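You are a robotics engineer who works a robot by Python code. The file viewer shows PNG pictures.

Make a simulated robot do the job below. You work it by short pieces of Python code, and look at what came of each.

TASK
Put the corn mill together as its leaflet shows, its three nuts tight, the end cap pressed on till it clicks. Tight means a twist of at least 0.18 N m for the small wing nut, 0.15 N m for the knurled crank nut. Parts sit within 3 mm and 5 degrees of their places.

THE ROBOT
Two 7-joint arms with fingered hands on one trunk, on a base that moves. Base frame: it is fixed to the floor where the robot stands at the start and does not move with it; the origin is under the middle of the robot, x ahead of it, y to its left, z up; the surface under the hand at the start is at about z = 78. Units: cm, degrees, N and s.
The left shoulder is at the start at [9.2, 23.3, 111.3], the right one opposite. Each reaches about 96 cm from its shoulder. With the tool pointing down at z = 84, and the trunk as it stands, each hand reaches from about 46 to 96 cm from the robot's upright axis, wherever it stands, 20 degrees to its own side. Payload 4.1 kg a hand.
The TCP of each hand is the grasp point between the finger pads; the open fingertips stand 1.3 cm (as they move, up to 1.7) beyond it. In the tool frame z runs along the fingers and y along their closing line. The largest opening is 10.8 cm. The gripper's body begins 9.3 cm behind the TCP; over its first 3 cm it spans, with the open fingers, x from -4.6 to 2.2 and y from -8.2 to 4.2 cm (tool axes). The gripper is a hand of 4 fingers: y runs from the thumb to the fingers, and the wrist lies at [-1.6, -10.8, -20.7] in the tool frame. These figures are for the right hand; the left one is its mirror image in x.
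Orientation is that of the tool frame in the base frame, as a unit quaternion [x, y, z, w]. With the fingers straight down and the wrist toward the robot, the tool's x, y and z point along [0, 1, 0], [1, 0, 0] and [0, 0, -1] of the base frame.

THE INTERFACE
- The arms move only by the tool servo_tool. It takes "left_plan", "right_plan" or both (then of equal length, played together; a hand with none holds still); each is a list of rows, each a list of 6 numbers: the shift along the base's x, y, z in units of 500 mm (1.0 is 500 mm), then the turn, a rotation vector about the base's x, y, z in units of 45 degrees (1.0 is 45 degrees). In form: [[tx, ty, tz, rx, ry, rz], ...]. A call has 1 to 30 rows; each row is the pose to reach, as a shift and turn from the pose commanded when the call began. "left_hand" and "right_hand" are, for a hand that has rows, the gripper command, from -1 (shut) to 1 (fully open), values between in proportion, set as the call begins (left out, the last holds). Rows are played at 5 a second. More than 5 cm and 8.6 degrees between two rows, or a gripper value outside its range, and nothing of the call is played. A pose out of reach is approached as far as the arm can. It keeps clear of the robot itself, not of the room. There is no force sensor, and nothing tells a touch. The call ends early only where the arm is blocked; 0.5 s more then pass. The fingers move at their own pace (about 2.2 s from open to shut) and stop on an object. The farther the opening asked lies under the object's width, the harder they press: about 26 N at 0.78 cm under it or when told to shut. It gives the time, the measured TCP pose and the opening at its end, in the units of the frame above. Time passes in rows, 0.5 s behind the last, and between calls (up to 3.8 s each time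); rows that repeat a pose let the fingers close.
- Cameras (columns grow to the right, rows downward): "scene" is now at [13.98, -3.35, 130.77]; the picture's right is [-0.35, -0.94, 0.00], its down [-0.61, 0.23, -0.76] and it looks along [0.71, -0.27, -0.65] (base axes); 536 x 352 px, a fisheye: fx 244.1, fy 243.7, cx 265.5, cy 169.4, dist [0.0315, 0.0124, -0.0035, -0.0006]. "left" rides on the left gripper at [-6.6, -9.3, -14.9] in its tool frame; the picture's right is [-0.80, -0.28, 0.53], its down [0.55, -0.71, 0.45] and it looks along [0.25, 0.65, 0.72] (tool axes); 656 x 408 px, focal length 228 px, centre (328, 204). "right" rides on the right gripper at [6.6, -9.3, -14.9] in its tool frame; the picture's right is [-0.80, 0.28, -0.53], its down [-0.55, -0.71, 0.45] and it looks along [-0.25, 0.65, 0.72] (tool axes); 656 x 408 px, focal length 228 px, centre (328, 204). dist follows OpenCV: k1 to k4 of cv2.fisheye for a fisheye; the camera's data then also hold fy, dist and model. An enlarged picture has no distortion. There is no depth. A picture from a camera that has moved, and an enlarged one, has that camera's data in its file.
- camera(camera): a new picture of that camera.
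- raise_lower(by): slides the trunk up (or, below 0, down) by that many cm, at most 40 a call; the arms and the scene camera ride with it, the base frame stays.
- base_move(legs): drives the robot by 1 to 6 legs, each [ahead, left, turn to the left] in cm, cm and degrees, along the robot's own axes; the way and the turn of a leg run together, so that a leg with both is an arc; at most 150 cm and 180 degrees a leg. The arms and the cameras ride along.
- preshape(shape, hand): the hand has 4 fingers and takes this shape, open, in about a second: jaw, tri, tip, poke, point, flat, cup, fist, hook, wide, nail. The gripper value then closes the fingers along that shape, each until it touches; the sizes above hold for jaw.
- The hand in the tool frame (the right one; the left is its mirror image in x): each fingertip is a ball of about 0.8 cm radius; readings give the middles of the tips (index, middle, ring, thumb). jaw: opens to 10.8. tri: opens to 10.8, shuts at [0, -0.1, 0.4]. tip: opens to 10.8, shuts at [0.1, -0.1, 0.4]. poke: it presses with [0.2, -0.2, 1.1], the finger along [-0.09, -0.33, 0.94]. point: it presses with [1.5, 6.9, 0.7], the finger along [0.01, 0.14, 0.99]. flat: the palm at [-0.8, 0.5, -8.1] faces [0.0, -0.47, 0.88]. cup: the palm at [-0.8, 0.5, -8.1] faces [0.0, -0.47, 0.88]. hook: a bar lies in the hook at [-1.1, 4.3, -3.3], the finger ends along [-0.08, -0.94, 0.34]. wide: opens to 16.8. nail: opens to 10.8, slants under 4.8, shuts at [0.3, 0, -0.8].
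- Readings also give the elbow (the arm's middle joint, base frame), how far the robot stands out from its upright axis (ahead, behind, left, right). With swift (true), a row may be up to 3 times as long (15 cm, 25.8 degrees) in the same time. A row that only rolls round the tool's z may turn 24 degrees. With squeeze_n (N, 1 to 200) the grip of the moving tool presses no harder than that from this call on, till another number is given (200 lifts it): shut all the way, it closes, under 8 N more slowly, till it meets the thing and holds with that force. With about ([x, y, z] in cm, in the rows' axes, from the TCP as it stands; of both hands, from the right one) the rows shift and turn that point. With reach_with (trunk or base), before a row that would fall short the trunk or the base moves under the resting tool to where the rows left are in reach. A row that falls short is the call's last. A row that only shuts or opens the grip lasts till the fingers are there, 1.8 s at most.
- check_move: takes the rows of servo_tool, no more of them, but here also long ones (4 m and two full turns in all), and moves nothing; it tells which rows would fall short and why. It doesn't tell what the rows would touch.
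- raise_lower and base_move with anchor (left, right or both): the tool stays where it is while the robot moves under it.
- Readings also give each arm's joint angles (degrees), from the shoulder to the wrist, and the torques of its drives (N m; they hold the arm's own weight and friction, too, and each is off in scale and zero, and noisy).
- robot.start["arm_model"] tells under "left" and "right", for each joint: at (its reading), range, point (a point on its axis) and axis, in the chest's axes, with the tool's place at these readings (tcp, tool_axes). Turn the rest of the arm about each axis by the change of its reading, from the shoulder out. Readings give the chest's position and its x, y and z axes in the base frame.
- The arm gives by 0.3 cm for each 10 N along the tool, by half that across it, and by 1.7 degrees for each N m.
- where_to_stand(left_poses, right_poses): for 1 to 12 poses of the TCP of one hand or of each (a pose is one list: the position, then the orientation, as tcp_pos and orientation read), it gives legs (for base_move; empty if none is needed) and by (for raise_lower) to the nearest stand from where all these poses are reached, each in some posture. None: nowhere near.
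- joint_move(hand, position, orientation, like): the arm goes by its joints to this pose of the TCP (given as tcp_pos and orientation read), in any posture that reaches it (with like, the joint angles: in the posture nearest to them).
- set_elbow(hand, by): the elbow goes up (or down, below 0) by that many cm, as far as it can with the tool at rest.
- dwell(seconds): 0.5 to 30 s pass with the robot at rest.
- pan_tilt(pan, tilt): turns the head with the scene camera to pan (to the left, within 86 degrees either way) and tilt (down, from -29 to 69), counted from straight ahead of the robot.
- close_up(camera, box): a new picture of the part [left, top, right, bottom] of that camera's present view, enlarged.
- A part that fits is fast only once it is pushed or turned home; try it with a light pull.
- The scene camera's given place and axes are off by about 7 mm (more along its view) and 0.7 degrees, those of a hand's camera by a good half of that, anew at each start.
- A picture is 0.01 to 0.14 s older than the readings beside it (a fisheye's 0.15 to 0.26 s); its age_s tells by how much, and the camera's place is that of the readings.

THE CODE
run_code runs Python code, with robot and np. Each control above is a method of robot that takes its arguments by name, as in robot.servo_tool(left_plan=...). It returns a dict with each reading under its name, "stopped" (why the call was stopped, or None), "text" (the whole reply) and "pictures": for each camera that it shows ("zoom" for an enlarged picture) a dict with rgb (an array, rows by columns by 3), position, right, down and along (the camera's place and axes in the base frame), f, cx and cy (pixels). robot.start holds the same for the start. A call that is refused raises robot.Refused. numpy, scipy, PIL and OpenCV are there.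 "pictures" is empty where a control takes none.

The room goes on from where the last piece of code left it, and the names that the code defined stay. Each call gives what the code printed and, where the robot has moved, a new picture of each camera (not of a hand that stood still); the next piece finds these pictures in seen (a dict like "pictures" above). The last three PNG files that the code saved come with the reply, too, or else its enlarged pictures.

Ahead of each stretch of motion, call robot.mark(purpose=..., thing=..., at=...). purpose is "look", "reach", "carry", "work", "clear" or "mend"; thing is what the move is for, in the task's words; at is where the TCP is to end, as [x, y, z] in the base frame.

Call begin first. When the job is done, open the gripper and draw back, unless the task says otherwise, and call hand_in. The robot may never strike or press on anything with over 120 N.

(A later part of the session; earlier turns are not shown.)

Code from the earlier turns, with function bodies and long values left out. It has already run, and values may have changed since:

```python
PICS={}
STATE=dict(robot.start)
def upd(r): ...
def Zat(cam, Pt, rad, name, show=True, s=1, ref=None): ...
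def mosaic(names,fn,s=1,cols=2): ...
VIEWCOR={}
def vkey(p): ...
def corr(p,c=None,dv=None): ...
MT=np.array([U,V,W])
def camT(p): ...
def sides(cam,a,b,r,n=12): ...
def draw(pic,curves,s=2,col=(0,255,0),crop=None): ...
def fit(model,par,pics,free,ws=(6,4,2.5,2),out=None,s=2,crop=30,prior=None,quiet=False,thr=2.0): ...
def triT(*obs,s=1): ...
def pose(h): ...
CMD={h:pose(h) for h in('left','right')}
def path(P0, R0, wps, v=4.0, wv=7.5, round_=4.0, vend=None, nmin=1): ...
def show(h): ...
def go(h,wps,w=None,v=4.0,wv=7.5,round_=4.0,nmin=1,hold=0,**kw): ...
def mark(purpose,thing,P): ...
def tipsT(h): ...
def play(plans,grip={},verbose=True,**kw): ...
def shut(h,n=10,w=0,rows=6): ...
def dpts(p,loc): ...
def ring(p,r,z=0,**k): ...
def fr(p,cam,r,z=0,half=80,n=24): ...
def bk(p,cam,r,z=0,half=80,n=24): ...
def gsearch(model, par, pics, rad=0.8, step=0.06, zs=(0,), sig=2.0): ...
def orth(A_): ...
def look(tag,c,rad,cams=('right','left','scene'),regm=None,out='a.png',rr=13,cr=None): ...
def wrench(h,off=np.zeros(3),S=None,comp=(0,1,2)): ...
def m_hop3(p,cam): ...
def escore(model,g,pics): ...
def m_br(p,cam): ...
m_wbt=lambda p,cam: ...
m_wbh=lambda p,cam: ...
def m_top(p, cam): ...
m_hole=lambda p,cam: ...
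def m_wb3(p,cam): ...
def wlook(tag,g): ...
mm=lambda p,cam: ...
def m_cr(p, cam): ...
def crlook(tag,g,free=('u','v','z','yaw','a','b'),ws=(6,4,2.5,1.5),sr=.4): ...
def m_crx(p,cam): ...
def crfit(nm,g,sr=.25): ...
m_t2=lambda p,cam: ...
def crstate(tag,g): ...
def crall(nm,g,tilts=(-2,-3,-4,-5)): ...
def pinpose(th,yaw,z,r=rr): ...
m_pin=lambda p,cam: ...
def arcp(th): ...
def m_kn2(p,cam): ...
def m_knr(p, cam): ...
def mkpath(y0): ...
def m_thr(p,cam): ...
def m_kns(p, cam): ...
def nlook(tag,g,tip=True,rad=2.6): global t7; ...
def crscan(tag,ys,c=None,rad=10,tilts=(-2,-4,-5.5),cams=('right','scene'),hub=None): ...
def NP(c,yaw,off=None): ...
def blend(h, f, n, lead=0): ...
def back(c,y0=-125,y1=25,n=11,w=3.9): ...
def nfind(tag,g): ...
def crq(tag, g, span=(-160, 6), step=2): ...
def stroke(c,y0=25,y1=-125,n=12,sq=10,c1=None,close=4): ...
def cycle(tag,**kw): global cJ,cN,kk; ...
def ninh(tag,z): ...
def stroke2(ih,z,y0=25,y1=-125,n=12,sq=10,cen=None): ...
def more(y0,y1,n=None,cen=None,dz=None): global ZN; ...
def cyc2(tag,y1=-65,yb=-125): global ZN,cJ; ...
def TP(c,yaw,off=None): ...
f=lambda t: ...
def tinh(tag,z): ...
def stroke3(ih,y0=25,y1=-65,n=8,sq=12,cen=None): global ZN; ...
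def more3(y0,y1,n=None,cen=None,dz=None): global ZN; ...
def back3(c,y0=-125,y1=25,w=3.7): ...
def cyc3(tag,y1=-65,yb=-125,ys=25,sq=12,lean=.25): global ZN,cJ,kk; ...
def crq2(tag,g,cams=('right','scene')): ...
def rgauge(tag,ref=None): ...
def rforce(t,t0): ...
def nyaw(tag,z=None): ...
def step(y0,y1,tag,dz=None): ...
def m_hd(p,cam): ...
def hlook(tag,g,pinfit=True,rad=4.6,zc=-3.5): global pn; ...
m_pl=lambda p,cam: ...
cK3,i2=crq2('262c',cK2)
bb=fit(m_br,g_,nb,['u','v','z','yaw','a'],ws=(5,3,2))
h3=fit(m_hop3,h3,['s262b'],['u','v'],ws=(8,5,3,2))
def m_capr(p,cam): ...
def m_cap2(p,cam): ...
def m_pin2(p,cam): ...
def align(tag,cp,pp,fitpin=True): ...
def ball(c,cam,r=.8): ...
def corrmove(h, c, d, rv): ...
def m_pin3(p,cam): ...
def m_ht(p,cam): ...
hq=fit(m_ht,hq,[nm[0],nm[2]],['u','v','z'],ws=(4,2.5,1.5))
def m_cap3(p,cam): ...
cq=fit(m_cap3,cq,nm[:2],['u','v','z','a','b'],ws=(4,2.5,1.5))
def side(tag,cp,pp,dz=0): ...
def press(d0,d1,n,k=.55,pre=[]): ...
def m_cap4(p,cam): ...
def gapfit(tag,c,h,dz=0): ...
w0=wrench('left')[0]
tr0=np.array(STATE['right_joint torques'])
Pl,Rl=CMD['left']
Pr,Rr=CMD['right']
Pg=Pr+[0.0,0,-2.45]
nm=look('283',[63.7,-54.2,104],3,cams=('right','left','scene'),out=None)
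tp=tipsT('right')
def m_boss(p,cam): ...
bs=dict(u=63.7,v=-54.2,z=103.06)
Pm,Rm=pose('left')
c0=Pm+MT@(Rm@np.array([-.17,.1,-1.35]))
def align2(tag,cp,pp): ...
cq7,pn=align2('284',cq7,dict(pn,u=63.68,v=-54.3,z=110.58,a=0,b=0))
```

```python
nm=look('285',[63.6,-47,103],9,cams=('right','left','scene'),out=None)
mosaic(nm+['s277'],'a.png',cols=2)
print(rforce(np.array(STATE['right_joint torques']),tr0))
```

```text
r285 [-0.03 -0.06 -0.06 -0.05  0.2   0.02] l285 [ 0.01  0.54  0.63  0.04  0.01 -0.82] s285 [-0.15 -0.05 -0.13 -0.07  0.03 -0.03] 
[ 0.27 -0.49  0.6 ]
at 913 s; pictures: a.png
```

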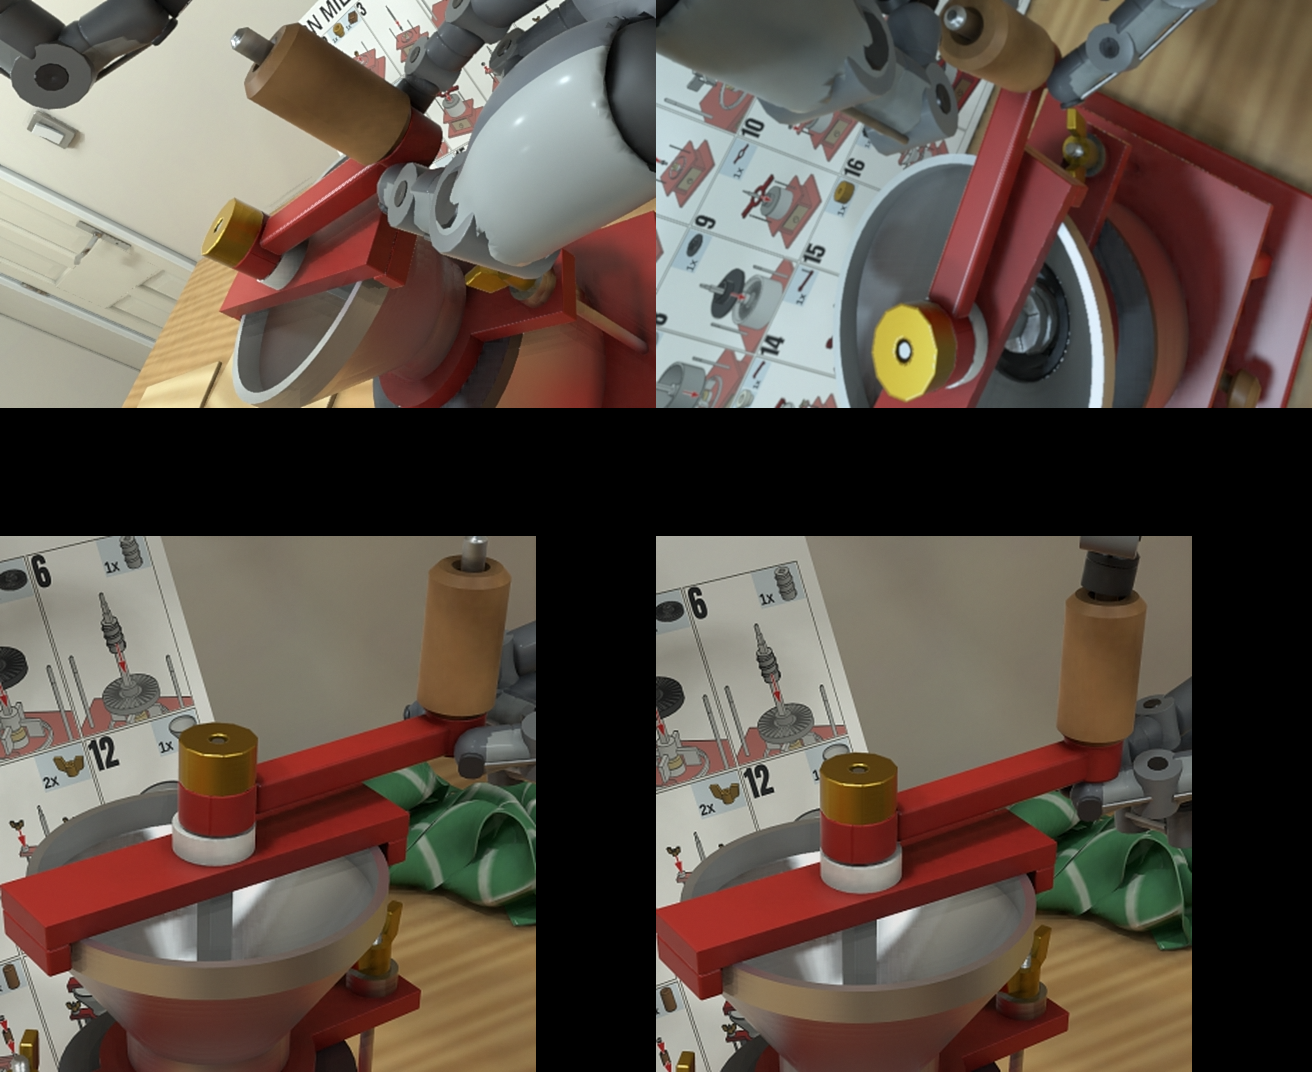

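```python
print(bb,h3)
cK4,ims=crq2('286',dict(cK3,u=62.9))
nb=look('287',[63.5,-43.5,101.5],9,cams=('right','scene'),out=None)
b1=fit(m_br,gsearch(m_br,dict(bb,u=63.0),nb,.6),nb,['u','v','z','yaw'],ws=(5,3,2))
h4=fit(m_hop3,h3,nb,['u','v','z','a','b'],ws=(5,3,2))
mosaic(ims+[draw(n,m_br(b1,camT(corr(n)))+m_hop3(h4,camT(corr(n))),1) for n in nb],'a.png',cols=2)
```

```text
{'u': 63.400162933513435, 'v': -43.466383620243775, 'yaw': 87.00842027432024, 'L': np.float64(7.191943520296249), 'W': np.float64(1.5808144175777104), 't': np.float64(0.8798546318836232), 'Hh': np.float64(1.7939631619313694), 'lt': np.float64(0.812211121796566), 'z': 102.14512573671158, 'rh': 1.0341397471415537, 'ends': (1, -1), 'f': 0.55, 'ref': {'u': 63.5, 'v': -43.55, 'yaw': 90.97, 'L': np.float64(7.191943520296249), 'W': np.float64(1.5808144175777104), 't': np.float64(0.8798546318836232), 'Hh': np.float64(1.7939631619313694), 'lt': np.float64(0.812211121796566), 'z': 102.2, 'rh': 1.0341397471415537, 'ends': (1, -1), 'f': 0.55, 'ref': {'u': 63.57, 'v': -43.52, 'yaw': 90.97, 'L': np.float64(7.191943520296249), 'W': np.float64(1.5808144175777104), 't': np.float64(0.8798546318836232), 'Hh': np.float64(1.7939631619313694), 'lt': np.float64(0.812211121796566), 'z': 103.5, 'rh': 1.0341397471415537, 'ends': (1, -1), 'f': 0.55, 'ref': {'u': 63.6, 'v': -43.55, 'yaw': 90.97, 'L': np.float64(7.191943520296249), 'W': np.float64(1.5808144175777104), 't': np.float64(0.8798546318836232), 'Hh': np.float64(1.7939631619313694), 'lt': np.float64(0.812211121796566), 'z': 109.37, 'rh': 1.0341397471415537, 'ends': (1, -1), 'f': 0.55, 'ref': {'u': 71.7, 'v': 58.88, 'yaw': np.float64(91.33291879436145), 'L': np.float64(7.191943520296249), 'W': np.float64(1.5808144175777104), 't': np.float64(0.8798546318836232), 'Hh': np.float64(1.7939631619313694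), 'lt': np.float64(0.812211121796566), 'z': np.float64(80.37396316193137), 'rh': 1.0341397471415537, 'ends': (-1,), 'f': 0.7}, 'a': 0, 'b': 0, 'hole': 0}, 'a': 0, 'b': 0, 'hole': 0}, 'a': 0, 'b': 0, 'hole': 0}, 'a': -0.006357055538549582, 'b': 0.06467674575855162, 'hole': 0} {'u': 63.59300030413042, 'v': -43.45462744987226, 'z': 101.26457745956125, 'R': 6.199042402019936, 'r': 5.814461293712265, 'hb': 1.201705635062493, 'hi': 1.2078675523914248, 'rn': 2.8089320182273876, 'H': 7.48, 'hn': 5.972723339516609, 'ri': 2.546077534471028, 'a': -0.026255426366821048, 'b': -0.0666485768879284, 'yaw': 0, 'ref': {'u': np.float64(63.51), 'v': np.float64(-43.45), 'z': np.float64(101.3), 'R': 6.199042402019936, 'r': 5.814461293712265, 'hb': 1.201705635062493, 'hi': 1.2078675523914248, 'rn': 2.8089320182273876, 'H': 7.48, 'hn': 5.972723339516609, 'ri': 2.546077534471028, 'a': np.float64(-0.0), 'b': np.float64(0.0), 'yaw': 0}}
r286 [-0.03 -0.07 -0.05 -0.07  0.2   0.03] s286 [-0.16 -0.05 -0.13 -0.07  0.03 -0.03] 
crank {'u': 62.72, 'v': -43.75, 'z': 104.61, 'yaw': -84.87} pitch -0.4 roll 3.4 score 18.1 boss [ 63.7  -54.2  103.83]
r287 [-0.02 -0.06 -0.05 -0.04  0.19  0.03] s287 [-0.17 -0.05 -0.12 -0.07  0.04 -0.03] 
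{'u': 63.51, 'v': -43.65, 'z': 102.09, 'yaw': 87.68} med px 0.36
{'u': 63.54, 'v': -43.51, 'z': 101.3, 'a': -0.08, 'b': -0.16} med px 0.17
at 913 s; pictures: a.png
```

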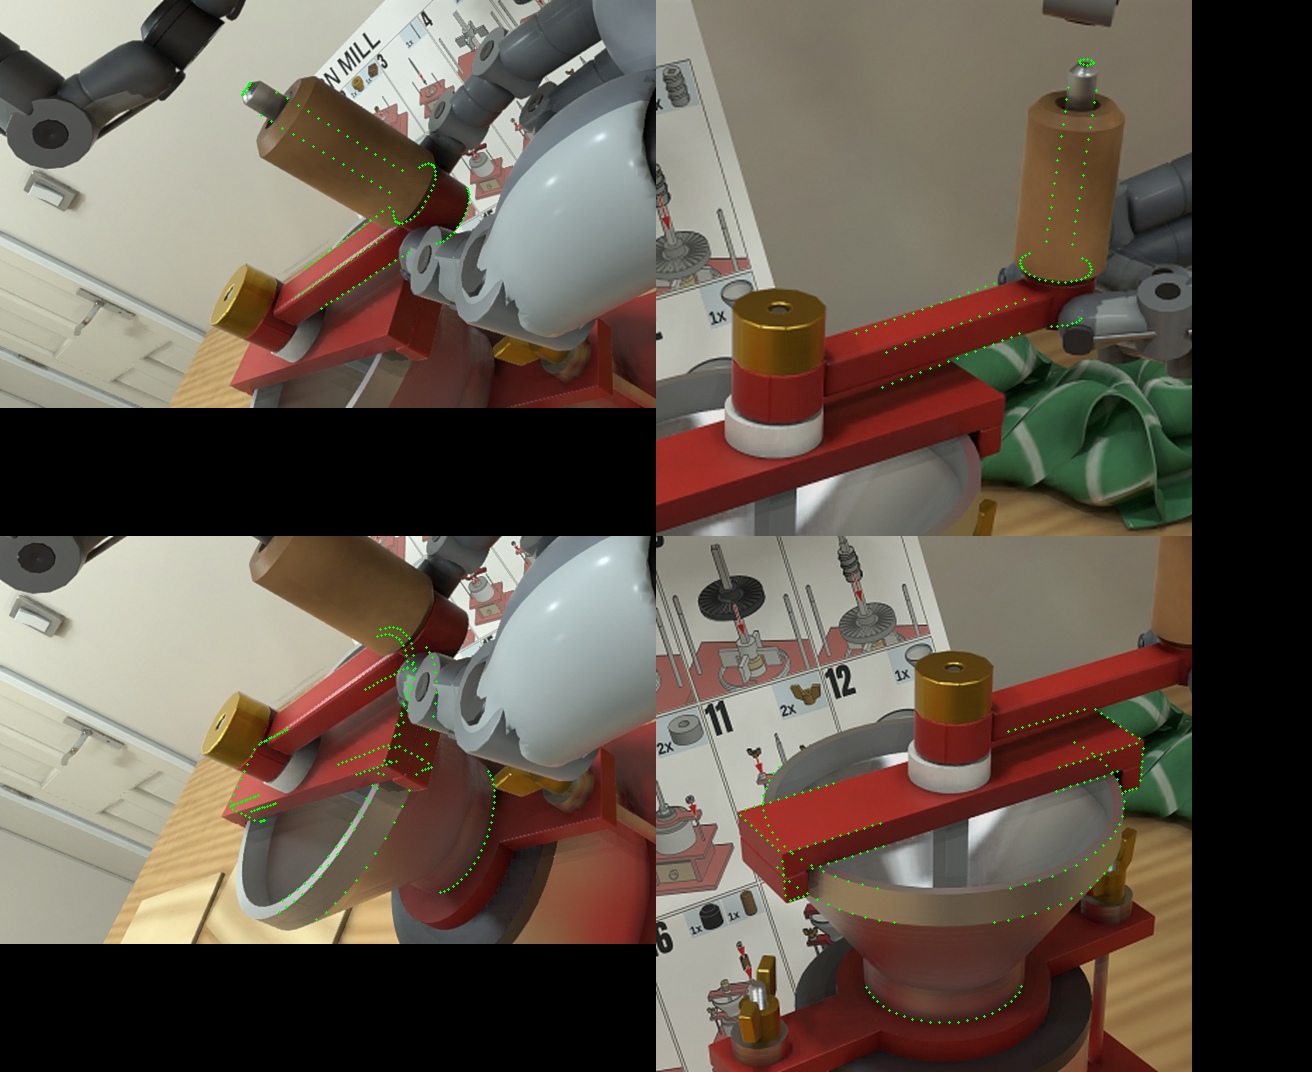

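```python
def brfit(tag,g,cams=('right','scene'),rad=.5,nb=None):
    if nb is None: nb=look(tag,[63.5,-43.5,101.5],9,cams=cams,out=None)
    best=[]
    for y in (g['yaw']-3,g['yaw'],g['yaw']+3):
        q=dict(g,yaw=y,z=102.17,a=0,b=0);q=gsearch(m_br,q,nb,rad,.06);q=fit(m_br,q,nb,['u','v','z','yaw'],ws=(5,3,2),quiet=True);best.append((escore(m_br,q,nb),q))
    s,q=max(best,key=lambda t:t[0]);print('bridge',{k:round(q[k],2) for k in ('u','v','z','yaw')},round(s,1));return q,nb
b1,nb=brfit('287',dict(bb,u=62.8,v=-43.6),nb=['r287','s287'])
def m_nut(p,cam): return [ring(p,1.25,0,n=30)]+sides(cam,*dpts(p,[[0,0,-.2],[0,0,-2.5]]),1.25,10)
nq=dict(u=62.7,v=-43.7,z=106.0);nq=gsearch(m_nut,nq,nb,.4,.05);nq=fit(m_nut,nq,nb,['u','v','z'],ws=(4,2.5,1.5))
mosaic([draw(n,m_br(b1,camT(corr(n)))+m_nut(nq,camT(corr(n))),1) for n in nb],'a.png',cols=2)
```

```text
bridge {'u': 63.13, 'v': -43.64, 'z': 102.14, 'yaw': 84.49} 18.8
{'u': 62.76, 'v': -43.38, 'z': 105.92} med px 0.37
at 913 s; pictures: a.png
```

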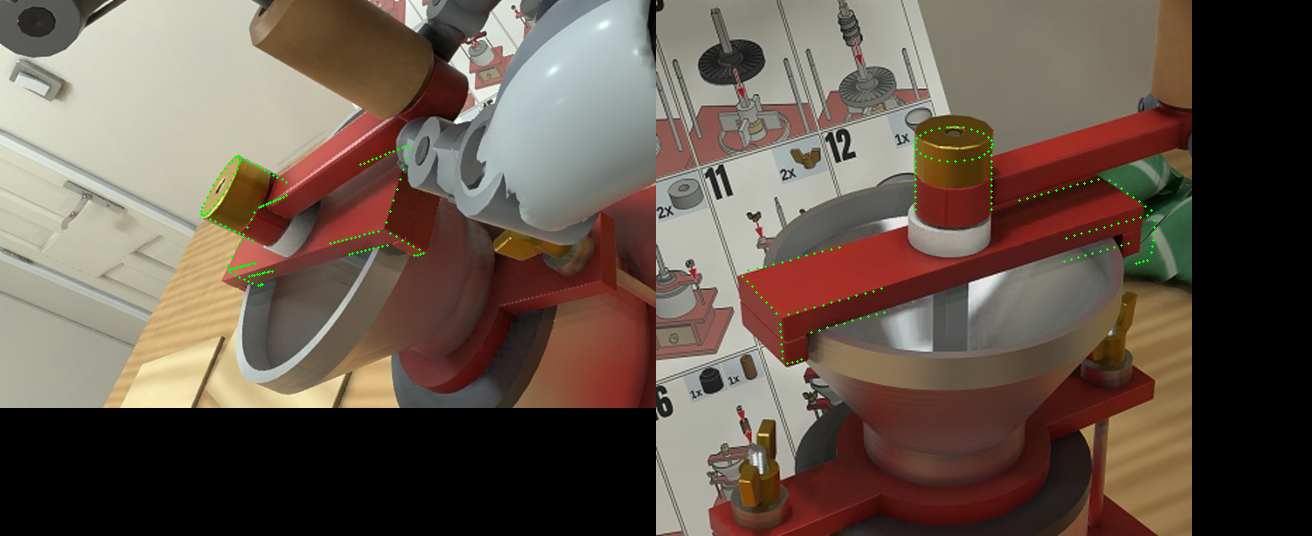

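```python
def brfit(tag,g,nb=None,ru=.7,rv=.35,ry=7):
    if nb is None: nb=look(tag,[63.3,-43.5,101.8],8,cams=('right','scene'),out=None)
    best=[]
    for y in np.arange(g['yaw']-ry,g['yaw']+ry+.1,1.0):
        q=dict(g,yaw=y,z=102.17,a=0,b=0);q=gsearch(m_br,q,nb,ru,.06);best.append((escore(m_br,q,nb),q))
    best.sort(key=lambda t:-t[0]);out=[]
    for s,q in best[:4]:
        q=fit(m_br,q,nb,['u','v','z','yaw'],ws=(4,2.5,1.5),quiet=True,prior={'z':(102.17,.05)});out.append((escore(m_br,q,nb),q))
    s,q=max(out,key=lambda t:t[0]);print('bridge',{k:round(q[k],2) for k in ('u','v','z','yaw')},round(s,1),[round(t[0],1) for t in out]);return q,nb
b1,nb=brfit('288',dict(bb,u=62.9,v=-43.5))
mosaic([draw(n,m_br(b1,camT(corr(n))),2) for n in nb],'a.png',cols=1)
```

```text
r288 [-0.02 -0.07 -0.05 -0.06  0.19  0.03] s288 [-0.17 -0.04 -0.12 -0.06  0.04 -0.03] 
bridge {'u': 63.41, 'v': -43.58, 'z': 102.15, 'yaw': 87.72} 18.7 [np.float64(18.6), np.float64(18.7), np.float64(18.3), np.float64(18.4)]
at 913 s; pictures: none, as the robot has not moved
```

View a.png

```text
The path a.png is not an absolute path, it should start with `/`. Maybe you meant /a.png?
```

```python
mosaic([draw(n,m_br(b1,camT(corr(n))),2) for n in nb],'b.png',cols=1)
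```

```text
at 913 s; pictures: none, as the robot has not moved
```

```python
for n,f in zip(nb,('a.png','b.png')): draw(n,m_br(b1,camT(corr(n))),2).save(f)
```

```text
at 913 s; pictures: a.png, b.png
```

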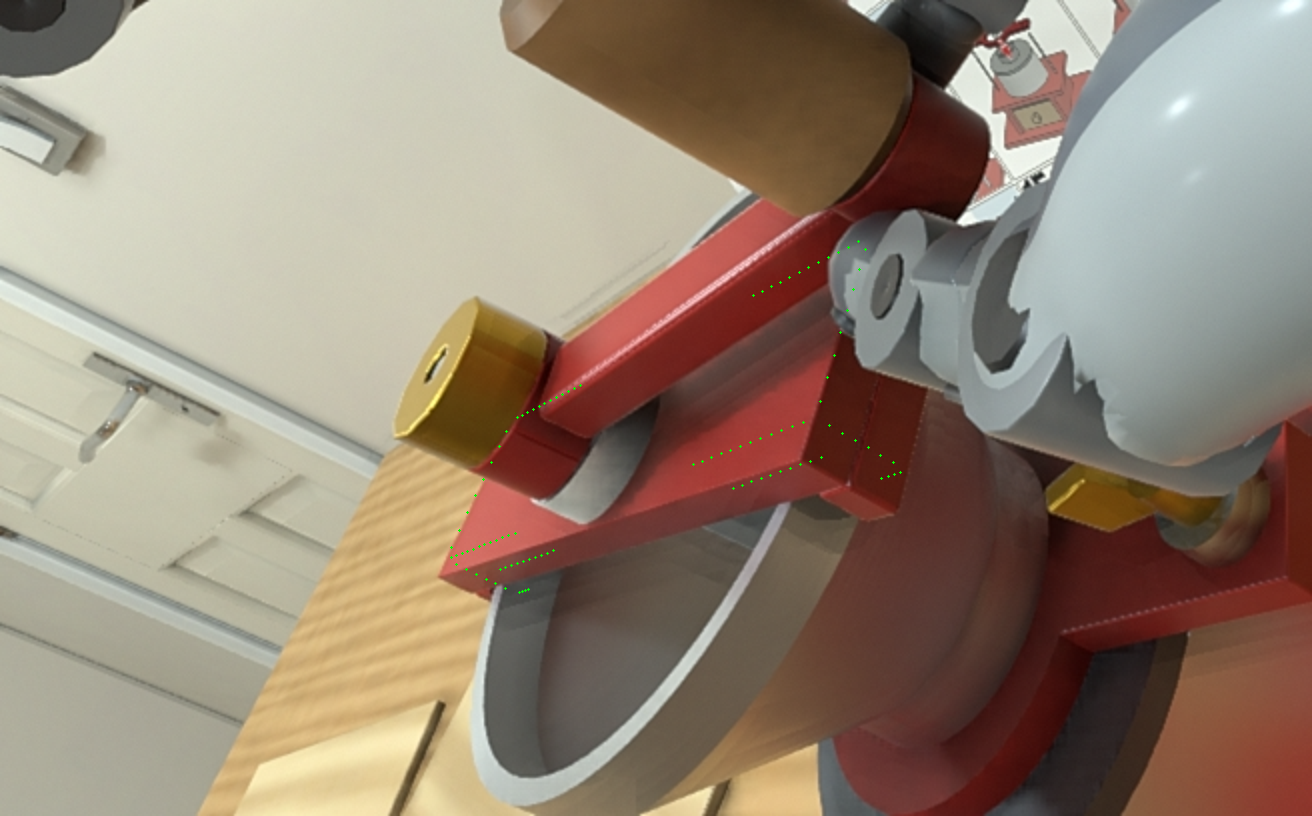

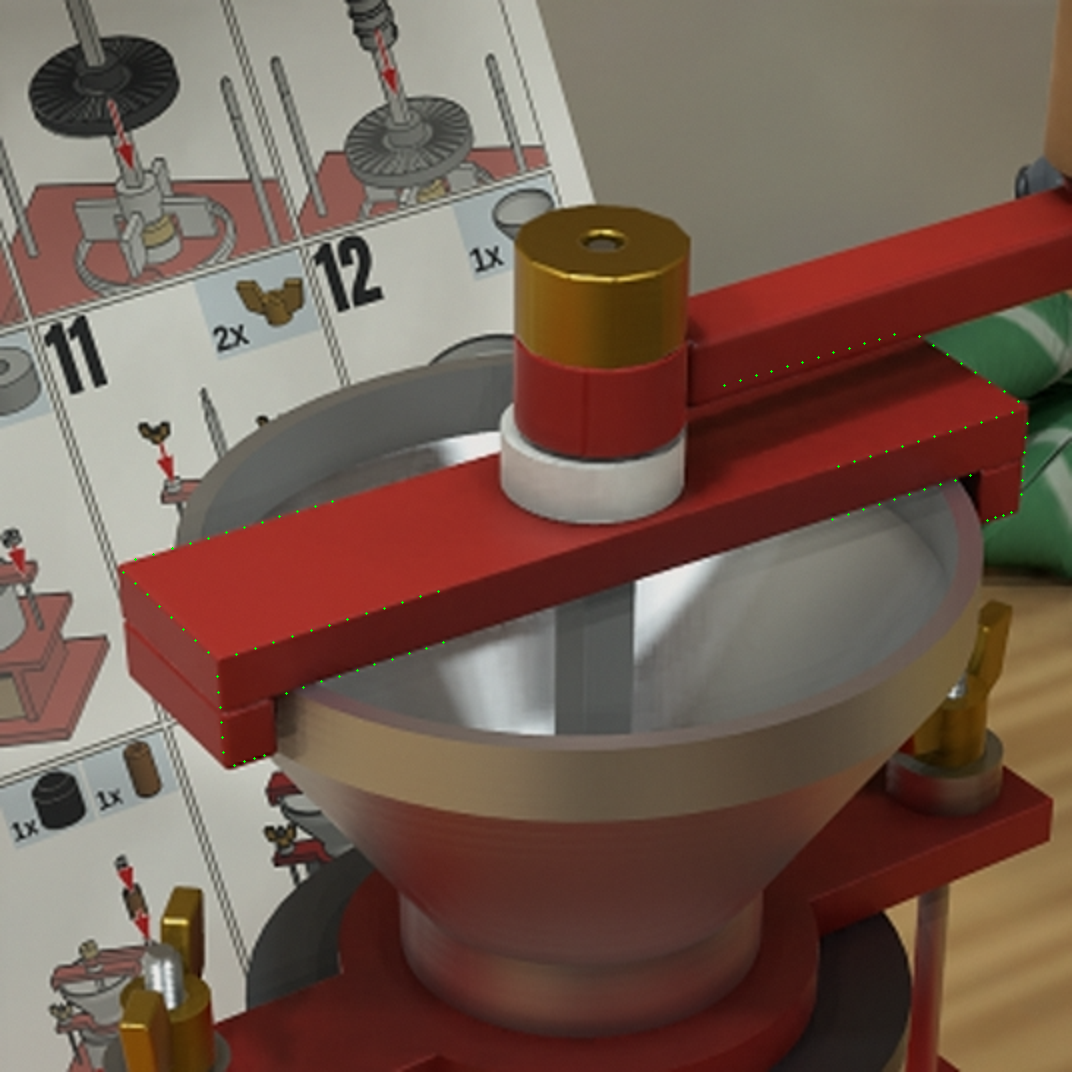

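```python
A=triT(('r288',803,463),('s288',1027,408),s=2);B=triT(('r288',441,576),('s288',221,658),s=2);C=triT(('r288',860,520),('s288',986,522),s=2);Nn=triT(('r288',436,366),('s288',604,240),s=2)
print(A,B,C,Nn)
q=dict(b1,u=(A[0][0]+B[0][0])/2+1.58,v=(A[0][1]+B[0][1])/2-.08,z=(A[0][2]+B[0][2])/2,yaw=np.degrees(np.arctan2(B[0][1]-A[0][1],B[0][0]-A[0][0])));print({k:q[k] for k in 'u v z yaw'.split()})
b2=fit(m_br,q,nb,['u','v','z','yaw','a','b'],ws=(4,2.5,1.5))
mosaic([draw(n,m_br(b2,camT(corr(n))),1) for n in nb],'a.png',cols=2)
```

```text
(array([ 61.11, -50.44, 102.18]), [0.22, 0.22]) (array([ 61.87, -36.32, 102.18]), [0.12, 0.12]) (array([ 61.08, -49.72, 100.49]), [0.16, 0.16]) (array([ 62.76, -43.49, 106.12]), [0.21, 0.21])
{'u': np.float64(63.07081967471854), 'v': np.float64(-43.46096403085728), 'z': np.float64(102.18344795743887), 'yaw': np.float64(86.90288950137796)}
{'u': 62.91, 'v': -43.44, 'z': 102.25, 'yaw': 86.87, 'a': 0.4, 'b': -3.51} med px 0.36
at 913 s; pictures: a.png
```

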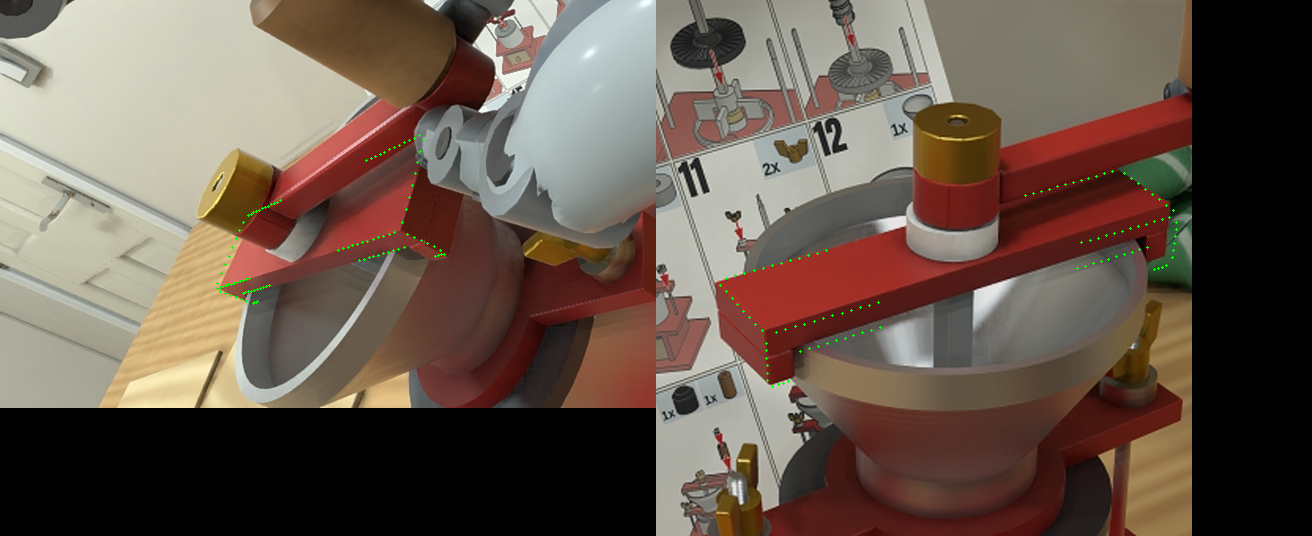

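```python
for c in ('scene','right','left'):
    p=robot.camera(camera=c)['pictures'][c];print(c,{k:v for k,v in p.items() if k in('age_s',)})
upd(robot.dwell(seconds=1.0));show('right')
nb=look('289',[63.3,-43.5,101.8],8,cams=('right','scene'),out=None)
Zat('left',[63.3,-46,102.8],8,'l289',False)
mosaic([draw(n,m_br(b2,camT(corr(n))),1) for n in nb+['l289']],'a.png',cols=2)
```

```text
scene {'age_s': 0.237}
right {'age_s': 0.028}
left {'age_s': 0.023}
right t 913.7 T [ 63.63 -54.64 103.59] err [-0.15 -0.09  0.04] [ 0.28 -0.21 -0.07] w 1.92 tips [[0.66, 1.56, 0.45], [-1.0, -0.26, -6.23], [-2.77, -0.51, -7.06], [-0.07, -1.46, 0.27]] q [31.2, 42.3, 9.0, 74.7, -67.4, 71.8, -156.7]
r289 [-0.08 -0.02  0.01 -0.04  0.28  0.02] s289 [-0.25 -0.06 -0.11 -0.08  0.09 -0.02]
at 914 s; pictures: scene, a.png
```

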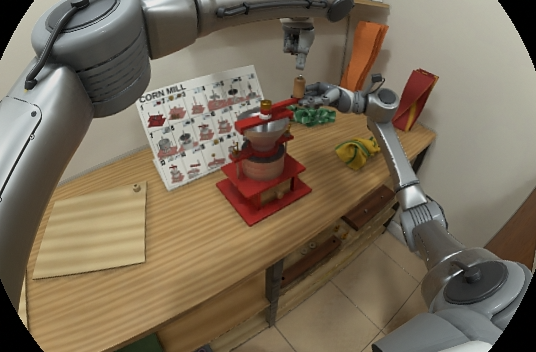

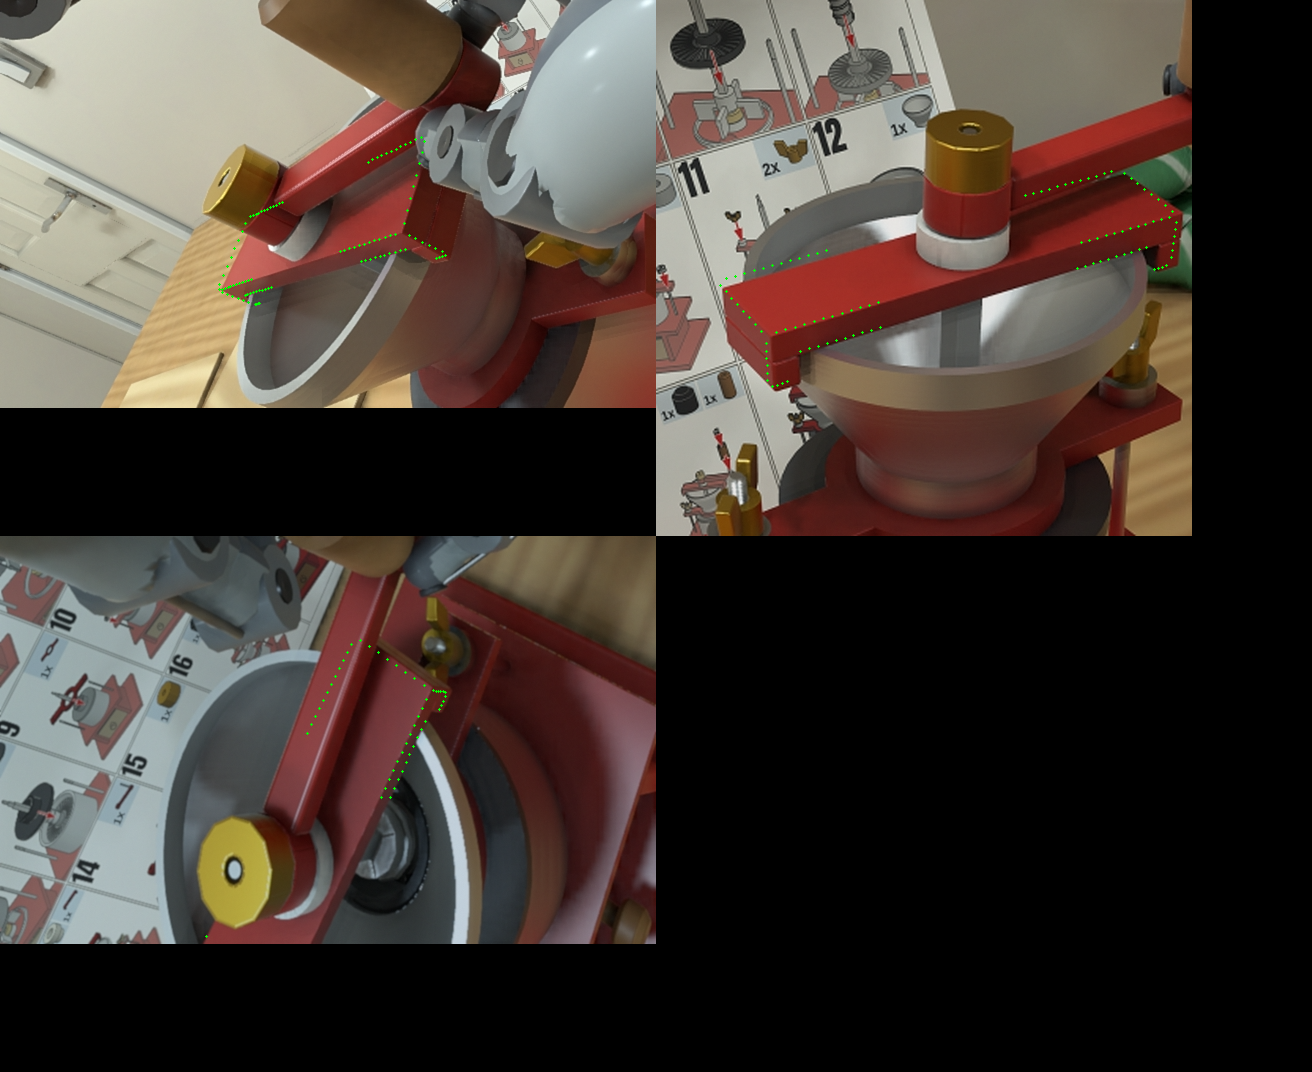

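```python
mark('mend','crank',CMD['right'][0])
play({'right':[CMD['right']]*5},{},squeeze_n=8)
def topfit(tag,g,c):
    global h4
    nb=look(tag,[63.3,-43.5,101.8],8,cams=('right','scene'),out=None)
    b,_=brfit(tag,g,nb=nb,ru=.6,ry=3);b=fit(m_br,b,nb,['u','v','z','yaw','a','b'],ws=(2.5,1.5))
    h4=fit(m_hop3,h3,nb,['u','v','z','a','b'],ws=(5,3,2))
    c,ims=crq2(tag+'c',c)
    mosaic(ims+[draw(n,m_br(b,camT(corr(n)))+m_hop3(h4,camT(corr(n))),1) for n in nb],'a.png',cols=2);return b,c
b3,cK5=topfit('290',dict(b2,u=63.1),dict(cK4,u=62.95,yaw=-86))
```

```text
right t 915.2 T [ 63.64 -54.65 103.57] err [-0.14 -0.1   0.02] [ 0.28 -0.21 -0.07] w 1.93 tips [[-0.01, 1.58, 0.45], [-1.01, -0.21, -6.38], [-2.72, -0.41, -7.1], [0.04, -1.64, 0.31]] q [31.2, 42.3, 9.1, 74.7, -67.4, 71.9, -156.7]
r290 [-0.1  -0.02  0.01 -0.02  0.33 -0.01] s290 [-0.26 -0.06 -0.11 -0.08  0.1  -0.02] 
bridge {'u': 63.12, 'v': -43.61, 'z': 102.13, 'yaw': 88.16} 25.1 [np.float64(25.1), np.float64(25.1), np.float64(18.6), np.float64(25.1)]
{'u': 63.12, 'v': -43.61, 'z': 102.13, 'yaw': 88.13, 'a': -0.04, 'b': 0.15} med px 0.25
{'u': 63.54, 'v': -43.51, 'z': 101.29, 'a': -0.11, 'b': -0.14} med px 0.22
r290c [-0.1  -0.02  0.   -0.02  0.34 -0.01] s290c [-0.24 -0.05 -0.11 -0.08  0.09 -0.02] 
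crank {'u': 63.12, 'v': -43.55, 'z': 104.59, 'yaw': -85.14} pitch -2.2 roll 3.3 score 17.7 boss [ 64.06 -53.98 103.49]
at 915 s; pictures: scene, a.png
```

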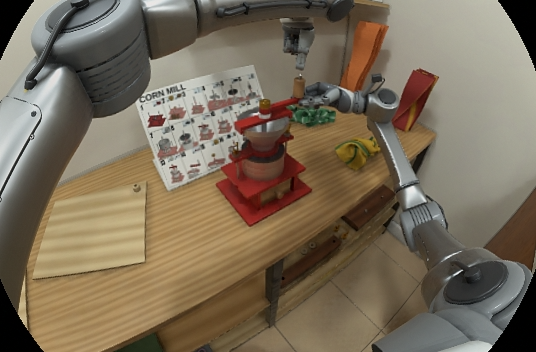

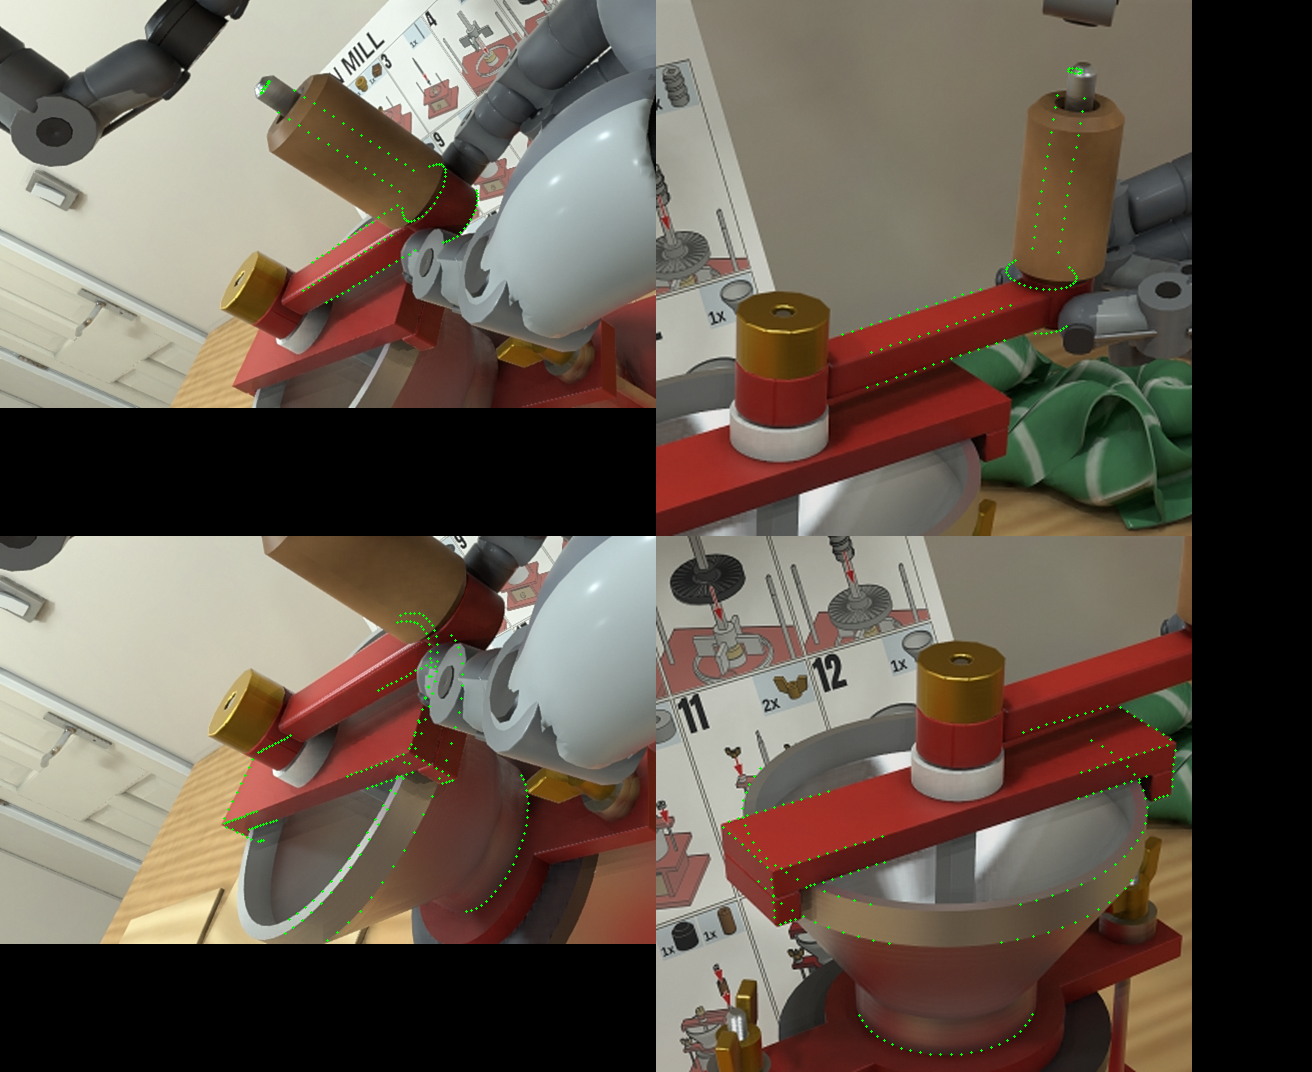

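```python
cK5,ims=crq2('291c',dict(cK3,u=63.1,v=-43.7,yaw=-86.5))
cq7=dict(cq7,u=63.72,v=-54.38,z=113.62,a=0,b=0)
cq7,pn=align2('291',cq7,dict(pn,u=63.68,v=-54.3,z=110.58,a=0,b=0));print(tipsT('right'))
mosaic(ims,'b.png',cols=2)
```

```text
r291c [-0.11 -0.03  0.   -0.02  0.36 -0.01] s291c [-0.25 -0.06 -0.11 -0.08  0.1  -0.02] 
crank {'u': 63.25, 'v': -43.88, 'z': 104.52, 'yaw': -87.46} pitch -0.6 roll 1.7 score 18.9 boss [ 63.74 -54.36 103.7 ]
r291 [-0.1  -0.03  0.01 -0.03  0.33 -0.01] l291 [ 0.02  0.    0.08 -0.22  0.04 -0.  ] s291 [-0.25 -0.06 -0.12 -0.08  0.1  -0.02] 
{'u': 63.58, 'v': -54.42, 'z': 110.52} med px 0.36
{'u': 63.5, 'v': -54.43} med px 0.61
{'u': 63.74, 'v': -54.33, 'z': 113.7, 'a': 1.66, 'b': 0.44} med px 0.31
cap bottom [ 63.73 -54.29 112.2 ] minus pin top [0.15 0.14 1.68]
[[ 65.26 -54.43 103.53]
 [ 62.53 -61.   103.09]
 [ 62.21 -61.82 101.44]
 [ 62.06 -54.11 103.58]]
at 915 s; pictures: a.png, b.png
```

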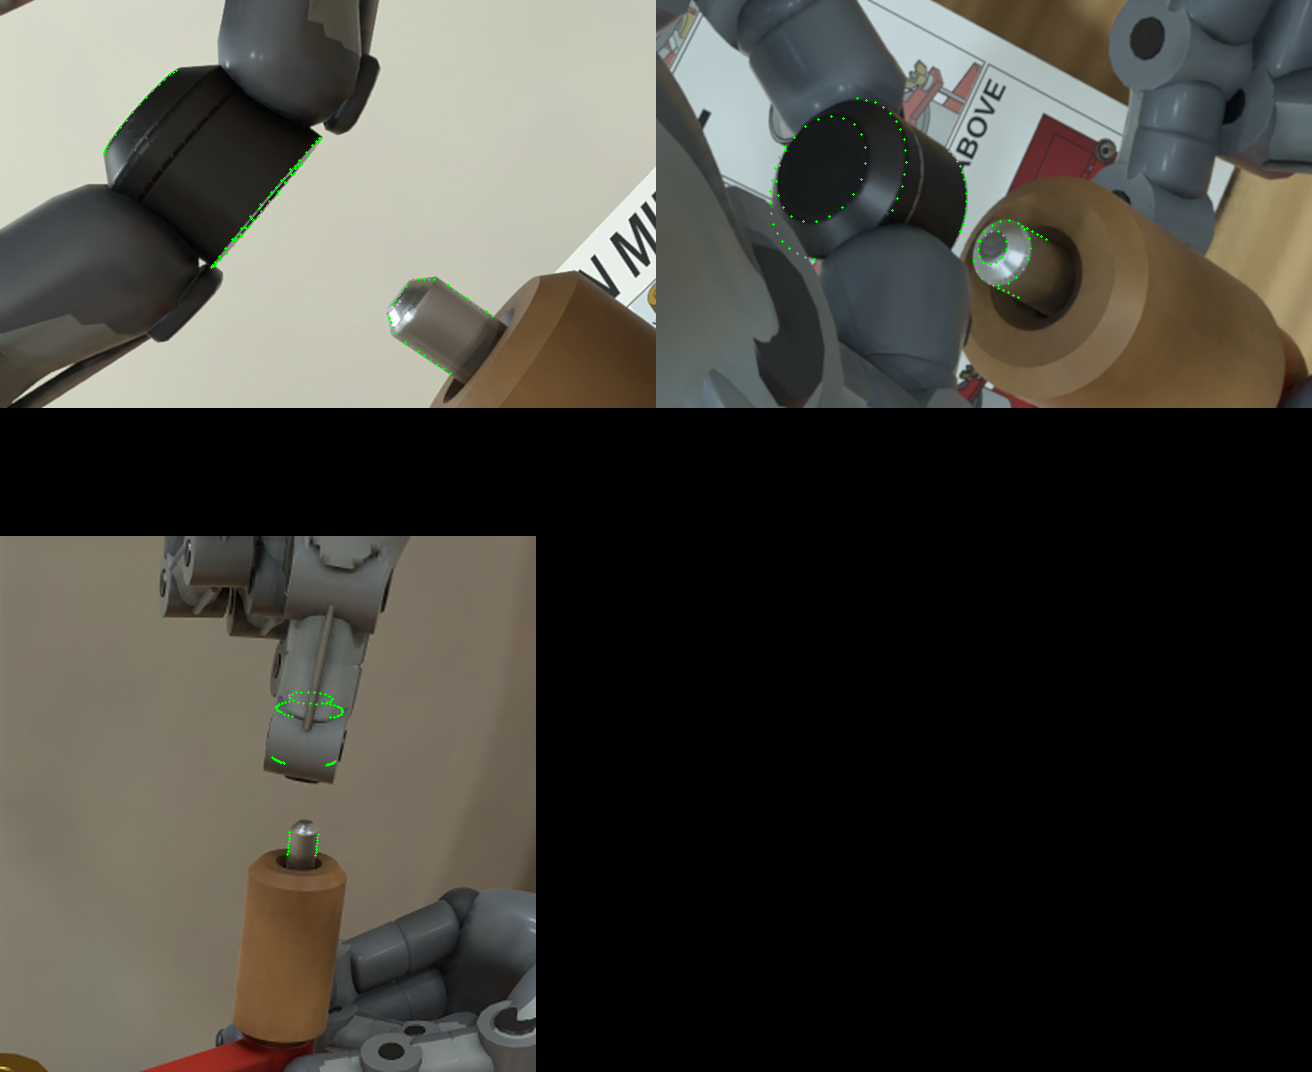

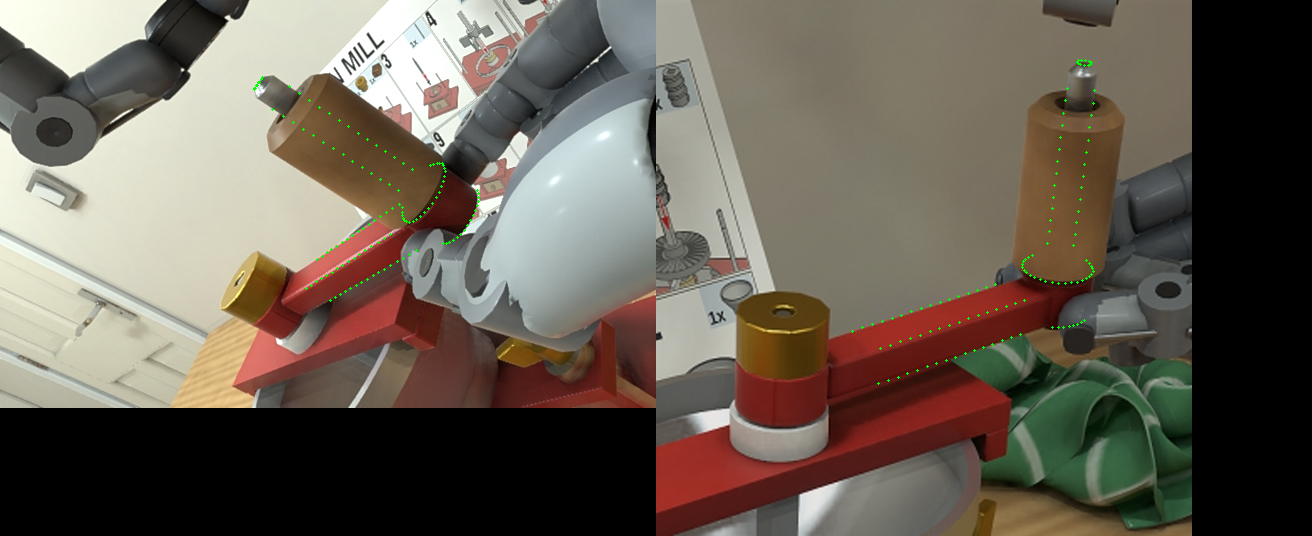

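```python
b=dpts(cq7,[[0,0,-cq7['Hh']]])[0]
Pg,Rg=corrmove('left',b,[-.12,-.10,-1.4],[-1.0,-1.8,0]);mark('carry','end cap',Pg+[0,0,-.92])
ps=path(*CMD['left'],[(Pg,Rg),(Pg+[0,0,-.92],Rg)],.35,2,round_=.2)
play({'left':ps})
def F():
    return np.array(STATE['left_joint torques']),np.array(STATE['right_joint torques']),wrench('left')[0]
F0=F();print(F0[2])
def m_cap5(p,cam):
    if cam[2]<p['z']+6: return [fr(p,cam,p['R'],-p['Hh'],70,24),bk(p,cam,p['r'],0,80,16),fr(p,cam,p['R'],-.5,60,12)]
    return m_capr(p,cam)
Zat('right',[63.6,-54.4,110.1],1.7,'r292',False);Zat('left',[63.6,-54.4,110.1],2.2,'l292',False);mosaic(['r292','l292'],'a.png')
```

```text
left t 917.5 T [ 63.72 -54.36 109.75] err [ 0.04 -0.11 -0.15] [ 0.    0.09 -0.07] w 1.24 tips [[-0.2, 1.43, -0.7], [0.94, -0.24, -6.39], [2.76, -0.48, -7.08], [-0.07, -1.42, -0.89]] q [119.7, 3.7, -81.0, 58.9, 83.2, -68.5, 62.0]
[ 0.77 -0.    0.16]
at 918 s; pictures: scene, left, a.png
```

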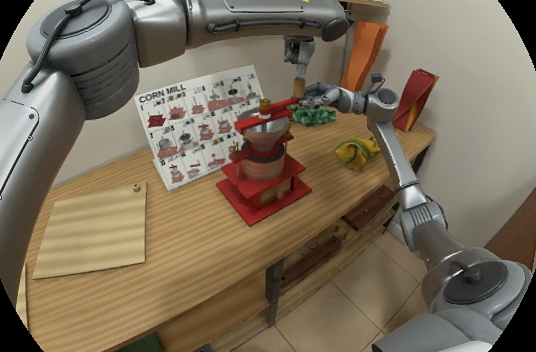

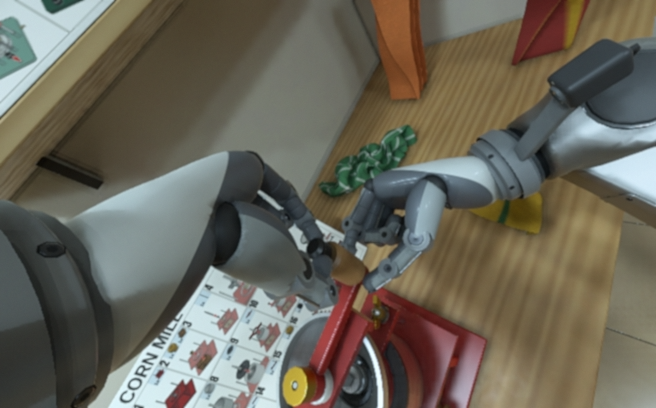

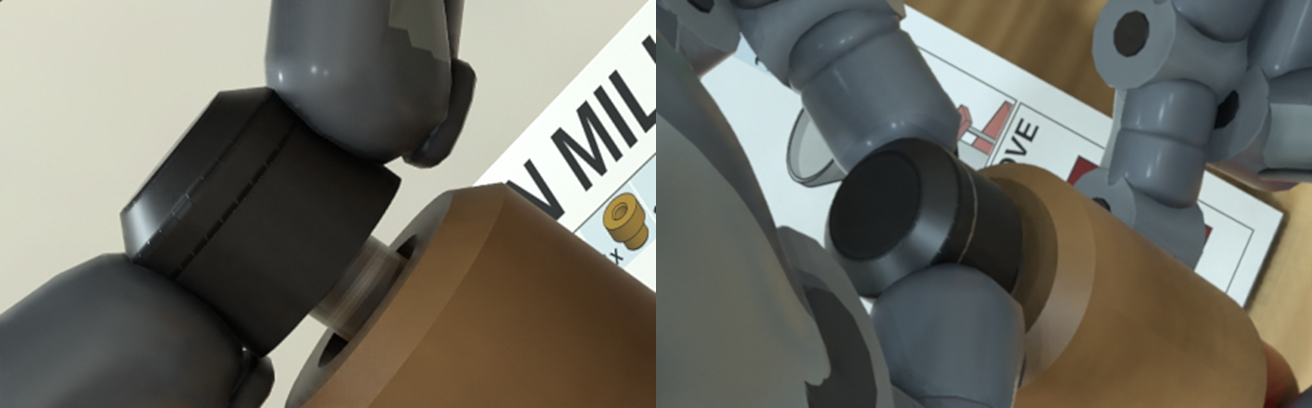

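```python
def m_c6(p,cam): return [fr(p,cam,p['R'],-p['Hh'],75,24),bk(p,cam,p['r'],0,80,16),fr(p,cam,p['r'],0,70,14),fr(p,cam,p['R'],-p['ch'],55,12)]
def m_h6(p,cam): return [fr(p,cam,p['R'],-p['ch'],70,18),fr(p,cam,p['R']-p['cr'],0,80,18)]+sides(cam,*dpts(p,[[0,0,-.4],[0,0,-1.2]]),p['R'],6)
G={'c':dict(cq7,u=63.6,v=-54.42,z=111.3,a=.6,b=-1.2),'h':dict(hq,u=63.55,v=-54.33,z=109.42,a=0,b=0)}
def gap6(tag):
    Zat('right',[63.6,-54.4,110.1],1.8,tag,False);k=vkey(PICS[tag]);VIEWCOR[k]=VIEWCOR[vkey(PICS['r291'])]
    cam=camT(corr(tag));out={}
    for key,mo in (('c',m_c6),('h',m_h6)):
        g=dict(G[key]);g=gsearch(mo,g,[tag],.03,.03,zs=np.arange(-.3,.31,.02));g=fit(mo,g,[tag],['u','v','z','a','b'],ws=(5,3,2),quiet=True,prior={'u':(G[key]['u'],.02),'v':(G[key]['v'],.02),'a':(g['a'],1),'b':(g['b'],1)});G[key]=g
    c,h=G['c'],G['h'];return c['z']-1.5-h['z'],draw(tag,m_c6(c,cam)+m_h6(h,cam),1)
def rep(tag):
    g,im=gap6(tag);f=wrench('left')[0]-F0[2];fr_=rforce(np.array(STATE['right_joint torques']),F0[1])
    print(tag,'cmd z %.2f tcp z %.2f'%(CMD['left'][0][2],pose('left')[0][2]),'cap %.3f handle %.3f gap %.3f'%(G['c']['z'],G['h']['z'],g),'tilt %.1f %.1f'%(G['c']['a'],G['c']['b']),'Fl',f,'Fr',fr_);return im,f,g
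ims=[rep('r293')[0]]
Pl,Rl=CMD['left'];mark('work','end cap',Pl+[0,0,-.7])
for i in range(1,6):
    play({'left':[(Pl+[0,0,-.14*i],Rl)]},verbose=False);im,f,g=rep('r293_%d'%i);ims.append(im)
    if f[2]<-7.5: break
mosaic(ims,'a.png',cols=2)
```

```text
r293 cmd z 109.90 tcp z 109.75 cap 111.342 handle 109.436 gap 0.406 tilt 1.0 0.9 Fl [0. 0. 0.] Fr [0. 0. 0.]
r293_1 cmd z 109.76 tcp z 109.82 cap 111.254 handle 109.419 gap 0.335 tilt 0.8 1.0 Fl [ 0.37 -0.29 -1.38] Fr [-0.66 -0.18 -0.1 ]
r293_2 cmd z 109.62 tcp z 109.61 cap 111.244 handle 109.420 gap 0.324 tilt 0.7 1.0 Fl [ 0.28 -0.07 -2.51] Fr [-0.15 -0.43  0.49]
r293_3 cmd z 109.48 tcp z 109.64 cap 111.220 handle 109.405 gap 0.315 tilt 0.5 0.9 Fl [ 0.11  0.33 -3.58] Fr [ 0.12 -0.02  0.77]
r293_4 cmd z 109.34 tcp z 109.49 cap 111.198 handle 109.387 gap 0.310 tilt 0.5 0.9 Fl [-0.18  0.38 -5.03] Fr [0.   0.09 1.54]
r293_5 cmd z 109.20 tcp z 109.45 cap 111.190 handle 109.377 gap 0.312 tilt 0.3 0.7 Fl [ 0.13  0.83 -5.7 ] Fr [-0.18 -0.32  1.6 ]
at 921 s; pictures: scene, left, a.png
```

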